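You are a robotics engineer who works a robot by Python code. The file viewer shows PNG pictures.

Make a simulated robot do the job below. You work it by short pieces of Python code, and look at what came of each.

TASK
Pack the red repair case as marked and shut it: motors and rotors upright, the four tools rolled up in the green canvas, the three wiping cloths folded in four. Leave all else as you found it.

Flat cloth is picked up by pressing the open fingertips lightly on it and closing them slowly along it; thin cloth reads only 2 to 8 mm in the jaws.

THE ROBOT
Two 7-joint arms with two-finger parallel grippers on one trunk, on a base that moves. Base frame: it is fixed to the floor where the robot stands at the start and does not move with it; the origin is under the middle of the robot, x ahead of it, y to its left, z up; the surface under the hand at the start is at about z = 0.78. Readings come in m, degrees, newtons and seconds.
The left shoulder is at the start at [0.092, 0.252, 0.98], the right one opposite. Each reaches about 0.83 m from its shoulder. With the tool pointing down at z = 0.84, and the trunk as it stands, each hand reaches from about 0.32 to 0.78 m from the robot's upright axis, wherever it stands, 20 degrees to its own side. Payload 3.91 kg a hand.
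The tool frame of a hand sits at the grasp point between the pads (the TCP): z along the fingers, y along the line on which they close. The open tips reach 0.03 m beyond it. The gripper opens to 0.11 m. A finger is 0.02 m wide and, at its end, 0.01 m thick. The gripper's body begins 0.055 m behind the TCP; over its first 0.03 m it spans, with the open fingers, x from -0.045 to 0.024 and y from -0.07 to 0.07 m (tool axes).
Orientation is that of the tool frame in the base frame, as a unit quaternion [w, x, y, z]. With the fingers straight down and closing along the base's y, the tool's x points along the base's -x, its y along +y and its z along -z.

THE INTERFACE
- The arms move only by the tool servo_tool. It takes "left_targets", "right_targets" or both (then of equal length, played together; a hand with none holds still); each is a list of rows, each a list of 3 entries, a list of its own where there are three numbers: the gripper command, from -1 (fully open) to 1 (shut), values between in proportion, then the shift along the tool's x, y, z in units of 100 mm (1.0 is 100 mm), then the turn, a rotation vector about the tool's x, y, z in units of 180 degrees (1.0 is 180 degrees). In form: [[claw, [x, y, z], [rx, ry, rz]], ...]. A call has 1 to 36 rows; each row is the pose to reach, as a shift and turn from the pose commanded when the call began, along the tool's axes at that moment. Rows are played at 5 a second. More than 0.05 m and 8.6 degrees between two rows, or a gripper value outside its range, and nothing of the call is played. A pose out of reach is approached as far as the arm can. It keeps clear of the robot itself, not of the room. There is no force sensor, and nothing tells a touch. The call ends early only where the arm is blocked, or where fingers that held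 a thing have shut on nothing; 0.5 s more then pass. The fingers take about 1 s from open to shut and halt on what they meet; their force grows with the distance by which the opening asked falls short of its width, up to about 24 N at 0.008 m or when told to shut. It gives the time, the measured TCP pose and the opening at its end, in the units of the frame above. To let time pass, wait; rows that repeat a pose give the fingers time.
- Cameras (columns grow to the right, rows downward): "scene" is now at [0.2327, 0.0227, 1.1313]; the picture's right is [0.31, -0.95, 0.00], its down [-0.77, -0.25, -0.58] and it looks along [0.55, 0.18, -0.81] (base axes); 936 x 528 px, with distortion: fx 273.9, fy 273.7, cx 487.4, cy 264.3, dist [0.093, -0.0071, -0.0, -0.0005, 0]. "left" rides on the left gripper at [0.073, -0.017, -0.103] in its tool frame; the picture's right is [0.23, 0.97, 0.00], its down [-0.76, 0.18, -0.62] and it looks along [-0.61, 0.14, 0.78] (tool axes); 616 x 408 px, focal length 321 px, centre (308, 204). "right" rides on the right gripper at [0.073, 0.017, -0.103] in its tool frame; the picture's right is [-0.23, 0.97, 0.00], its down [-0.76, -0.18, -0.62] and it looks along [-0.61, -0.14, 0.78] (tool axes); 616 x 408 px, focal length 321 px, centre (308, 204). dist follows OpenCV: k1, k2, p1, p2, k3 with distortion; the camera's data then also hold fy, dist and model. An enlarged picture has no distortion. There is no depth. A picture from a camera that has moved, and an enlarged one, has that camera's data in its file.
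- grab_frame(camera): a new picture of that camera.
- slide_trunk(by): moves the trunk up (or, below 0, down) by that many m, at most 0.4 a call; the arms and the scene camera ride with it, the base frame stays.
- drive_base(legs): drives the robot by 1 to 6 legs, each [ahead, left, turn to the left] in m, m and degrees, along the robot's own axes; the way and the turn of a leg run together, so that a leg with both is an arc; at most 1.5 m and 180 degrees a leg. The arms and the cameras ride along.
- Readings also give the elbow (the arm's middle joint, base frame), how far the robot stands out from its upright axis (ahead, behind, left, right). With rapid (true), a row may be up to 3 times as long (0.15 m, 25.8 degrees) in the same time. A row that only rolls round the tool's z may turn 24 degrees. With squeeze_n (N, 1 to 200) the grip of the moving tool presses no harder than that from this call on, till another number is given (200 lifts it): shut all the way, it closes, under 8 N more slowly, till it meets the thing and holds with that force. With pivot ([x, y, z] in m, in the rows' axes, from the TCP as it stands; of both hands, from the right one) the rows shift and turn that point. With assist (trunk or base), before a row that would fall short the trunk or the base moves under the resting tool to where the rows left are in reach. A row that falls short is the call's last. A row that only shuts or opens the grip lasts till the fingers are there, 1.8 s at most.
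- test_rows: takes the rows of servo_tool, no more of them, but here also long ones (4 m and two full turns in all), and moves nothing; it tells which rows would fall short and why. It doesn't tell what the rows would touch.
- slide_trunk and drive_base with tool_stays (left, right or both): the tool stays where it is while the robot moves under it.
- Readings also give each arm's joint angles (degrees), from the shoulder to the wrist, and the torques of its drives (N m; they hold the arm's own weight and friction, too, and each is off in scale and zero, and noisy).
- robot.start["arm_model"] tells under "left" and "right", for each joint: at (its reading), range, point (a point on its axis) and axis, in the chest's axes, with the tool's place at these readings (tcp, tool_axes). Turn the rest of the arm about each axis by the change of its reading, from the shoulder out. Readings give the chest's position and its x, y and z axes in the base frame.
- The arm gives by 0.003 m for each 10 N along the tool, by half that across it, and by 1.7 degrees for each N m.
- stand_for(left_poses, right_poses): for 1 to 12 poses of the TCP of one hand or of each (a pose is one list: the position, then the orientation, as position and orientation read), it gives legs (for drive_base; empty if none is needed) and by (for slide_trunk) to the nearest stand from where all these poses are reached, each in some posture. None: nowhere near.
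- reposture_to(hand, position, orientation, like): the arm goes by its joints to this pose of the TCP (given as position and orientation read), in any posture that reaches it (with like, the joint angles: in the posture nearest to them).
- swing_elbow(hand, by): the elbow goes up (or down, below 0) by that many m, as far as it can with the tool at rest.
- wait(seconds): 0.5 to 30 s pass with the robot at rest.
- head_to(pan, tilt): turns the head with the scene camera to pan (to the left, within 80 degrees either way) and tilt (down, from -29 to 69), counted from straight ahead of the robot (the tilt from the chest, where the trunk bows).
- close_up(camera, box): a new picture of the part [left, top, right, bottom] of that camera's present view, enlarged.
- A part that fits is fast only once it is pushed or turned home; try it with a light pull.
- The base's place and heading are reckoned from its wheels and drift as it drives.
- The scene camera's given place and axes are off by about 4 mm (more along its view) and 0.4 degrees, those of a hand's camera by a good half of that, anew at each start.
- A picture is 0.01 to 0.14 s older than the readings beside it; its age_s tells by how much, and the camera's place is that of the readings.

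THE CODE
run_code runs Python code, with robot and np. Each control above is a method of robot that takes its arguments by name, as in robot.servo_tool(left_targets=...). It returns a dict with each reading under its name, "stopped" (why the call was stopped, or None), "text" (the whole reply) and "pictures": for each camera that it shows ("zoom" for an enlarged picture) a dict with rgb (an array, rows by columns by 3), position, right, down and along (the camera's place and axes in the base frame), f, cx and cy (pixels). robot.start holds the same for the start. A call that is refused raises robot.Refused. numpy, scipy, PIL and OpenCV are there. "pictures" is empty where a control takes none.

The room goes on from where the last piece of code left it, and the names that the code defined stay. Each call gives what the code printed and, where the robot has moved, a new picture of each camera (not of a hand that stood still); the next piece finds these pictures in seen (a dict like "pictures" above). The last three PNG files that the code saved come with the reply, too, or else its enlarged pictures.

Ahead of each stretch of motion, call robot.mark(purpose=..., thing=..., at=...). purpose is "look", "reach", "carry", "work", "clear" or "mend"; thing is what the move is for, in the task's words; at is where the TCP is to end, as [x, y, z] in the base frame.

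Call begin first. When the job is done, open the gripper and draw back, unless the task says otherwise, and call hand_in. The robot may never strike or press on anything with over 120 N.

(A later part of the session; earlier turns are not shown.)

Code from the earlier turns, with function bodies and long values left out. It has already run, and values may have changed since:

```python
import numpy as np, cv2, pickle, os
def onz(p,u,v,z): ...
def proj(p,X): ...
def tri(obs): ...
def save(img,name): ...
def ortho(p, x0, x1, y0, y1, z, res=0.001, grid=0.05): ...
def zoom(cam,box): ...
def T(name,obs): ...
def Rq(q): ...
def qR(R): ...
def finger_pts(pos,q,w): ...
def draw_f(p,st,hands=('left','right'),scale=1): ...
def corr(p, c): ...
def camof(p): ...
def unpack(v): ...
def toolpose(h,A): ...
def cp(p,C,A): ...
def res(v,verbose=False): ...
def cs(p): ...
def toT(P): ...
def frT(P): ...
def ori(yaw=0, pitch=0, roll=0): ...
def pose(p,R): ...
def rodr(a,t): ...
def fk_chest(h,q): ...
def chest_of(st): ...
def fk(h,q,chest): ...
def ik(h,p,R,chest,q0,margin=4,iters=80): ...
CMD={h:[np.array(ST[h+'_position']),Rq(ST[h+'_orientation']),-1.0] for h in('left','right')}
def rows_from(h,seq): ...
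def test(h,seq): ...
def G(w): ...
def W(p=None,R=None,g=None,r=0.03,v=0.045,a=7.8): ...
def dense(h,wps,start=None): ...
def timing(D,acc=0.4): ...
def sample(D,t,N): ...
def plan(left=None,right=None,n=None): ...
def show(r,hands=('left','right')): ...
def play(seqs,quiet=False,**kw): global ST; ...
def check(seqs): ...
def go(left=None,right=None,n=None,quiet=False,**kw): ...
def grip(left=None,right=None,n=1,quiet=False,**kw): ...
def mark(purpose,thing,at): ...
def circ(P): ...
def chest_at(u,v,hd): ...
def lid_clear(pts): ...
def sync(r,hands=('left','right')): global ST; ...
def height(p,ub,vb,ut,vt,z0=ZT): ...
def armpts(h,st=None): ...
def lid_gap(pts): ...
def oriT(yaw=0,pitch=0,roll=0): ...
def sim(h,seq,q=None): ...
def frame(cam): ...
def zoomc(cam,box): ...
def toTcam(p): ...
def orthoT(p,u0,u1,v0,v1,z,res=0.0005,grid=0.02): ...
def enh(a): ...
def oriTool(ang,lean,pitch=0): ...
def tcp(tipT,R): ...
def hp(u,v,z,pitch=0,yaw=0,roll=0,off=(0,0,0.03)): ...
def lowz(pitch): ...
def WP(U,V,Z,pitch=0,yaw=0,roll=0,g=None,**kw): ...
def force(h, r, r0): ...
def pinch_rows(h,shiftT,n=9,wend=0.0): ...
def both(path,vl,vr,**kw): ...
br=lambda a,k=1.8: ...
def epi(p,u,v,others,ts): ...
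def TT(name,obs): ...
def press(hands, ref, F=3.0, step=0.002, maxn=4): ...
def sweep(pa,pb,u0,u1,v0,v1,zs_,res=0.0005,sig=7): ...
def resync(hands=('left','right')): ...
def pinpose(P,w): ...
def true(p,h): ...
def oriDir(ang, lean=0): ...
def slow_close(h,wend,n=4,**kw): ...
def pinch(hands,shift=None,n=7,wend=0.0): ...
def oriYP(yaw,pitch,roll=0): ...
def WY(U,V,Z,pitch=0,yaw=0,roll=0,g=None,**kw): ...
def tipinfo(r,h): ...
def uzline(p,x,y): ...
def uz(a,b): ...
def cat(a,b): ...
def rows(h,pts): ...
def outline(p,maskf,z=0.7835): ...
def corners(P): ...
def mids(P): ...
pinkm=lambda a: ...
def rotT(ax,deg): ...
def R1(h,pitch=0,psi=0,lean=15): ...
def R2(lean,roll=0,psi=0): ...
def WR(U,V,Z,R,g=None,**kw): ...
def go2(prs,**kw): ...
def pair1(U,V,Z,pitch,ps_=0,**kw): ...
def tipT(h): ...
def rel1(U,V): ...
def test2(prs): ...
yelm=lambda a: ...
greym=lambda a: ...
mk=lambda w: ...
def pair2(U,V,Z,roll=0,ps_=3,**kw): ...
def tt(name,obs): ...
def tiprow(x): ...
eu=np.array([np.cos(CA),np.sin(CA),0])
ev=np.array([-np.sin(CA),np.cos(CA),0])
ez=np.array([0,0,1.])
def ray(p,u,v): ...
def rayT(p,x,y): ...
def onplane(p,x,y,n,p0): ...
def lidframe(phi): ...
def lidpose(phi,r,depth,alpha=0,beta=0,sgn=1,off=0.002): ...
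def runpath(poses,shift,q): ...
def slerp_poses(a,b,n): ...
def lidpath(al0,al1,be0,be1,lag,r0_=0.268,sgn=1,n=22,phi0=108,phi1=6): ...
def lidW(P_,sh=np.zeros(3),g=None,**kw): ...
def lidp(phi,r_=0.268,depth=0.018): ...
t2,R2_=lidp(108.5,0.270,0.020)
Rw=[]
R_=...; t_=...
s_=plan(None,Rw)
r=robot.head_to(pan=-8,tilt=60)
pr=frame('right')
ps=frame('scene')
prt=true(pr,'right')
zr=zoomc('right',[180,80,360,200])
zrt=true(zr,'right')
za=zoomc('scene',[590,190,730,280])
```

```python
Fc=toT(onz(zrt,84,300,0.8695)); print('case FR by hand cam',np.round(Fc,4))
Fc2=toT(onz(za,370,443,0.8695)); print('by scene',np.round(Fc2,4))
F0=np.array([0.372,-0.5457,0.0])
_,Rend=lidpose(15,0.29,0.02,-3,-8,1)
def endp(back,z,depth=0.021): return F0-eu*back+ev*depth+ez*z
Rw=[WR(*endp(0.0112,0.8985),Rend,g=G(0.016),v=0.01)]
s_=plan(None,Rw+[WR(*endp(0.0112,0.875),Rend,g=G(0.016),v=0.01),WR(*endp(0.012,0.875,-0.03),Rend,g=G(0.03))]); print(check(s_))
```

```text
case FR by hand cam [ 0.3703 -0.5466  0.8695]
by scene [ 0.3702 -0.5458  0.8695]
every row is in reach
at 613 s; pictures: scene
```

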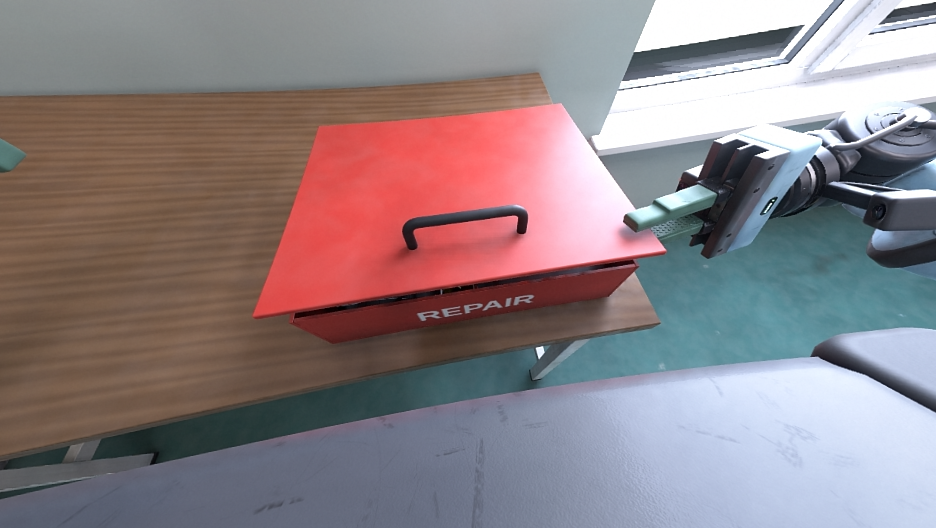

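```python
F0=np.array([0.3715,-0.546,0.0])
Rw=[WR(*endp(0.0105,0.8985),Rend,g=G(0.016),v=0.009)]
r=go(None,Rw)
zr=zoomc('right',[180,80,360,200]); zrt=true(zr,'right')
za=zoomc('scene',[580,210,720,300])
save(zr['rgb'],'z1.png'); save(za['rgb'],'z2.png')
```

```text
t 614.2 stopped: None
right pos [ 0.3999 -0.5304  0.9023] T [ 0.3645 -0.5554  0.9023] err mm [ 0.4 -0.3  0.2] deg [0.  0.3 0.4] w 0.016 q [63.6, 87.9, -37.7, 133.3, -12.3, 51.5, -167.6] elbow [0.2209, -0.9301, 0.9641]
at 614 s; pictures: scene, right, z1.png, z2.png
```

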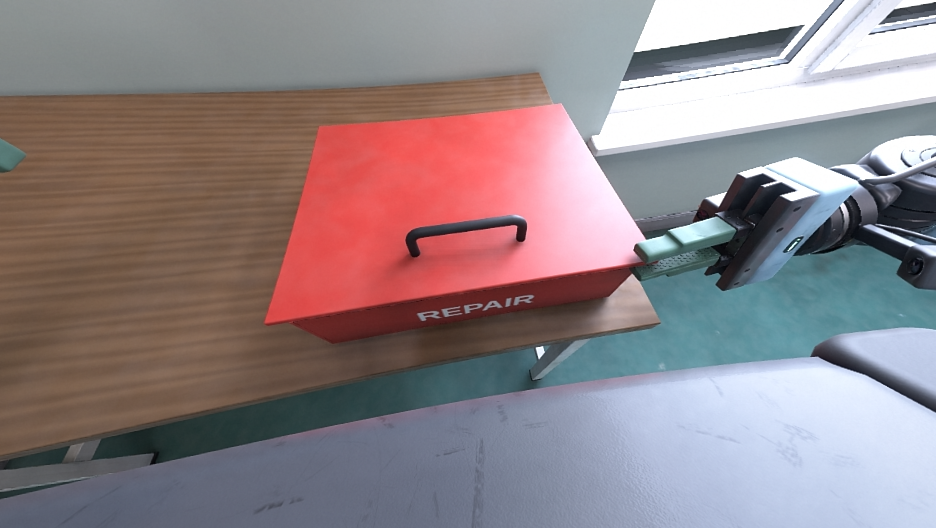

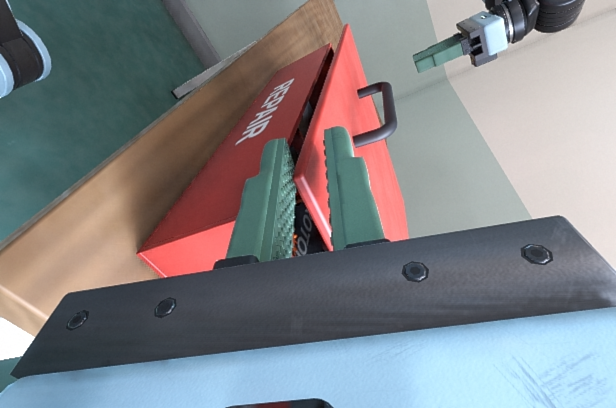

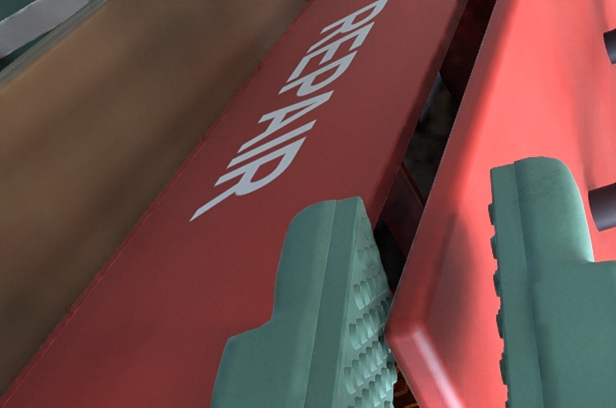

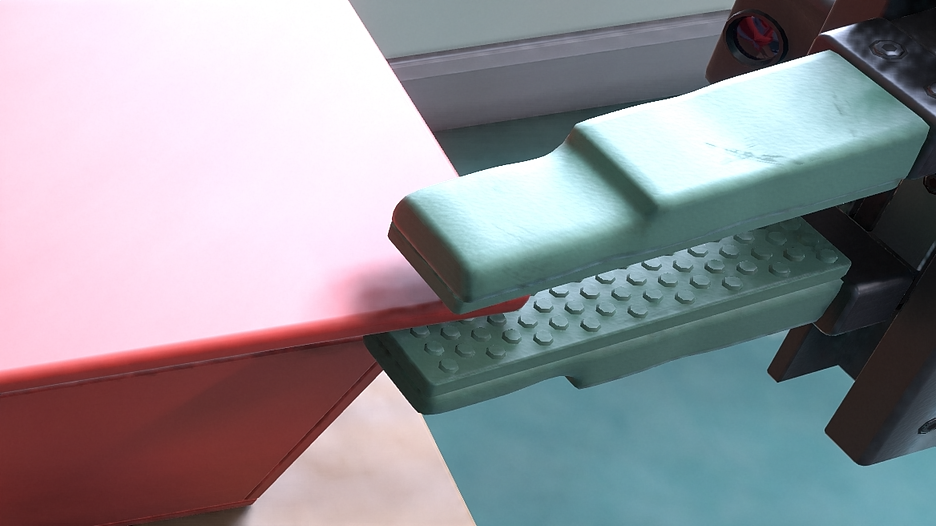

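```python
Rw=[WR(*endp(0.0105,0.8735),Rend,g=G(0.016),v=0.007)]
r=go(None,Rw)
zr=zoomc('right',[220,20,420,240])
za=zoomc('scene',[570,215,710,305])
save(zr['rgb'],'z1.png'); save(za['rgb'],'z2.png')
```

```text
t 615.5 stopped: None
right pos [ 0.3999 -0.5307  0.877 ] T [ 0.3644 -0.5557  0.877 ] err mm [ 0.4 -0.6 -0.1] deg [0.1 0.2 0.3] w 0.0158 q [60.9, 86.6, -39.6, 132.2, -14.0, 51.2, -171.1] elbow [0.2229, -0.929, 0.9549]
at 615 s; pictures: scene, right, z1.png, z2.png
```

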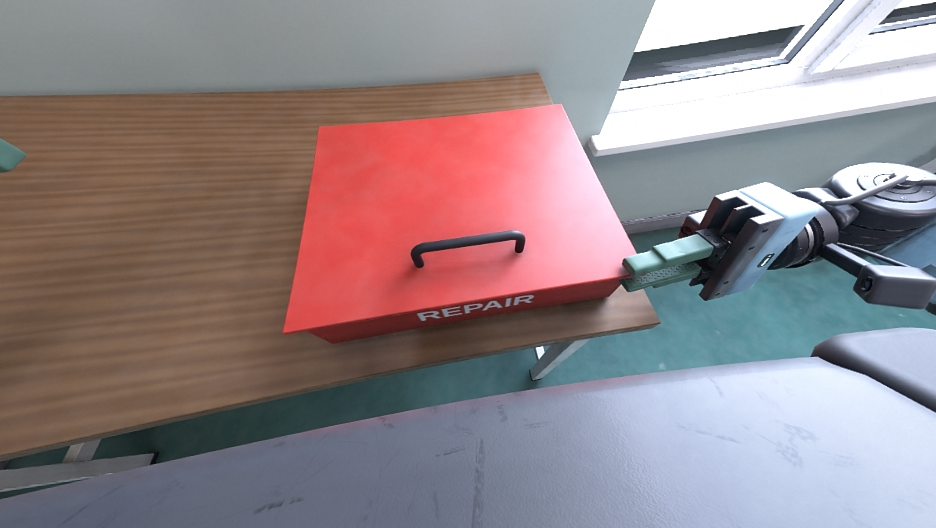

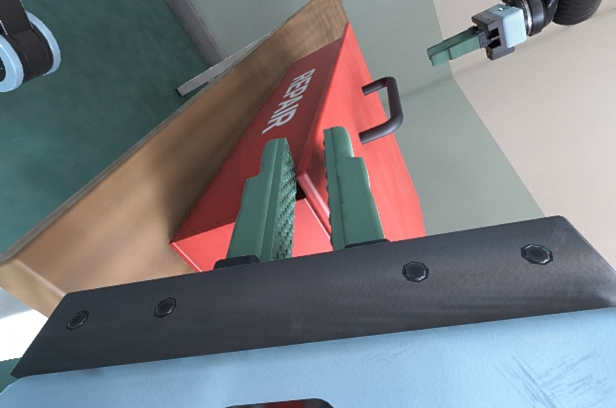

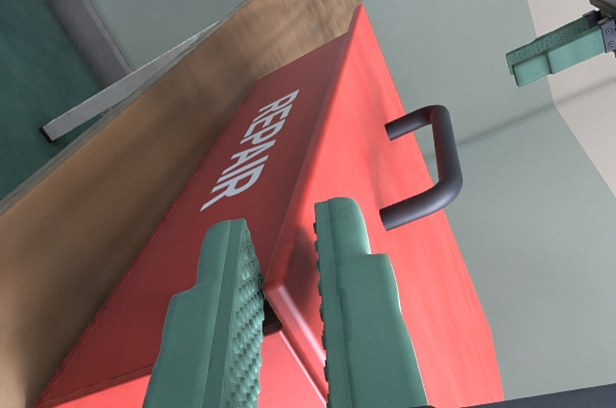

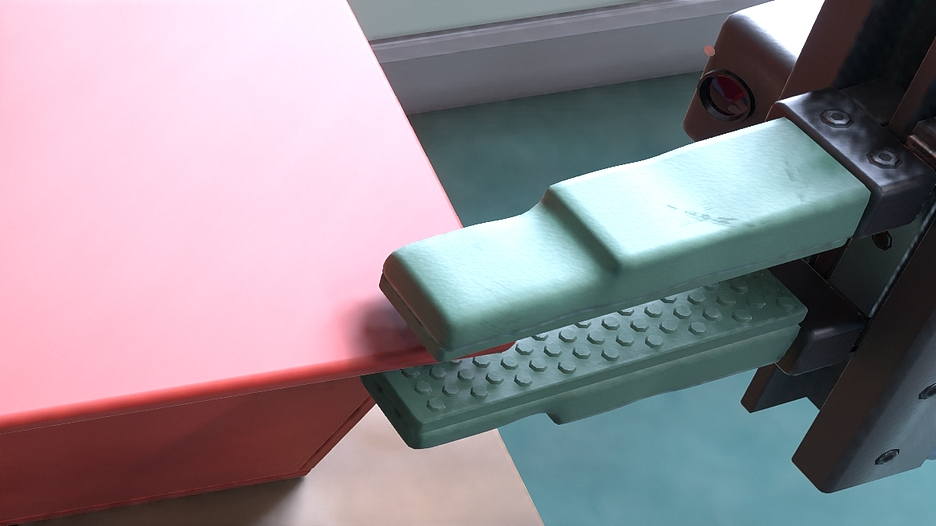

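```python
mark('clear','lid of the red repair case',[0.42,-0.69,0.95])
_,Rout=lidpose(35,0.29,0.02,-12,-22,1)
Rw=[WR(*endp(0.0115,0.8745,-0.02),Rend,g=G(0.026),v=0.025,r=0.01),WR(0.41,-0.665,0.93,Rout,g=-1,v=0.045)]
pL,RL=CMD['left'][0],CMD['left'][1]
L=[W(pL,RL,g=-1)]
s_=plan(L,Rw); print(check(s_),len(s_['right']))
r=go(L,Rw)
pr=frame('right'); ps=frame('scene'); pl=frame('left')
save(br(pr['rgb'],0.85),'r.png')
```

```text
every row is in reach 7
t 618.7 stopped: None
left pos [0.4697 0.0109 0.9897] T [ 0.4694 -0.0198  0.9897] err mm [-0.1 -0.1  0.1] deg [-0.  0.  0.] w 0.1098 q [160.8, 61.7, -96.8, 108.0, 112.7, -106.6, 47.4] elbow [0.239, 0.1909, 1.0801]
right pos [ 0.4666 -0.6622  0.9351] T [ 0.4224 -0.6912  0.9351] err mm [-0.1  0.4 -0.8] deg [ 0.1 -0.2  0.3] w 0.1096 q [0.6, 107.2, 22.9, 99.6, -1.3, 93.9, -162.8] elbow [0.2708, -0.9081, 1.0531]
at 619 s; pictures: scene, right, left, r.png
```

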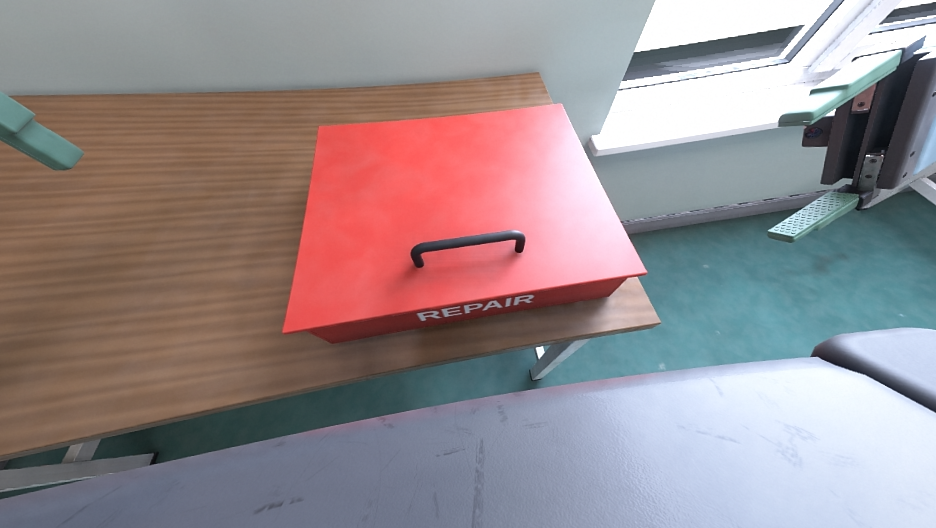

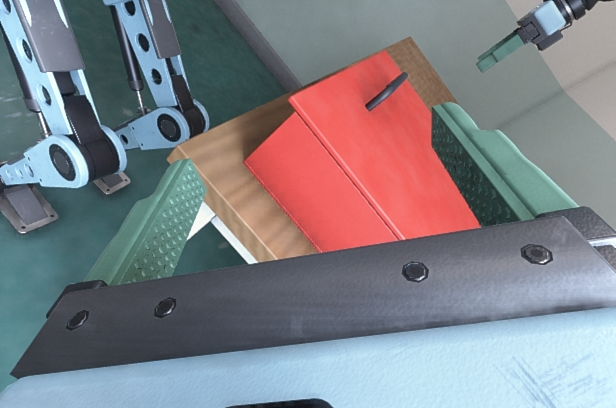

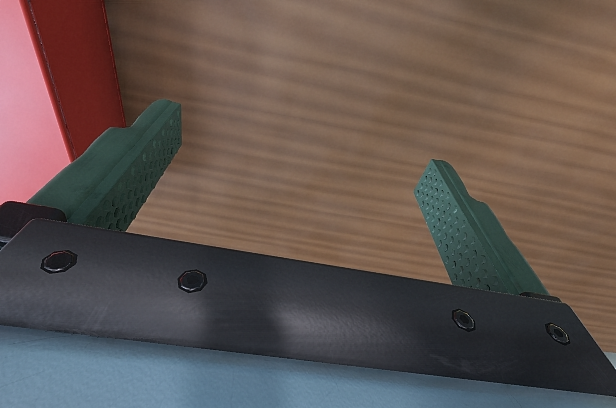

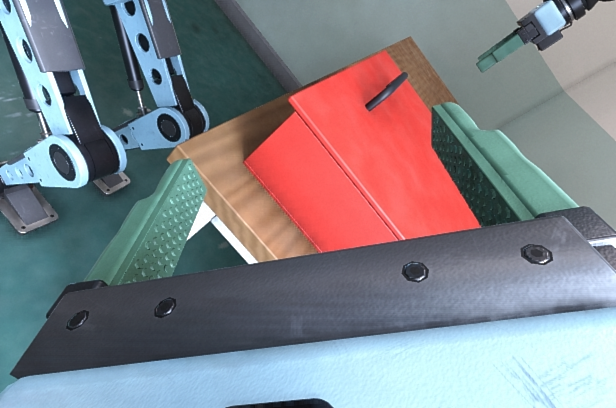

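```python
za=zoomc('right',[240,80,440,245]); zb=zoomc('left',[0,0,200,170])
save(br(za['rgb'],1.0),'z1.png'); save(br(zb['rgb'],0.75),'z2.png')
prt=true(pr,'right')
tt('lid FR',[(ps,647,273),(prt,290,99)])
```

```text
lid FR [ 0.3597 -0.5476  0.8723] [0. 0.]
at 619 s; pictures: z1.png, z2.png
```

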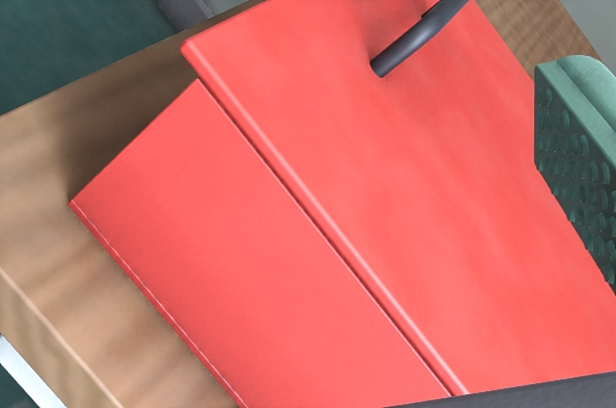

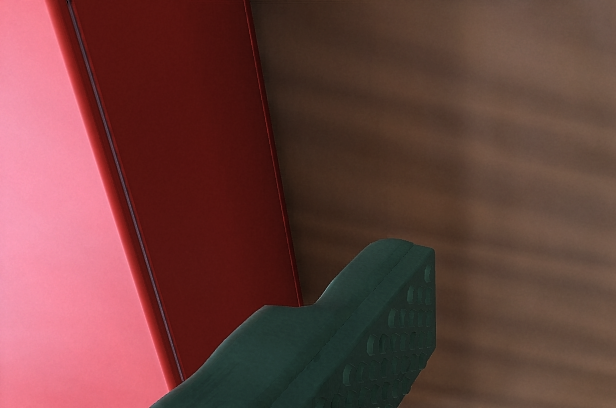

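Request:
hand_in()

```text
Handed in.
```

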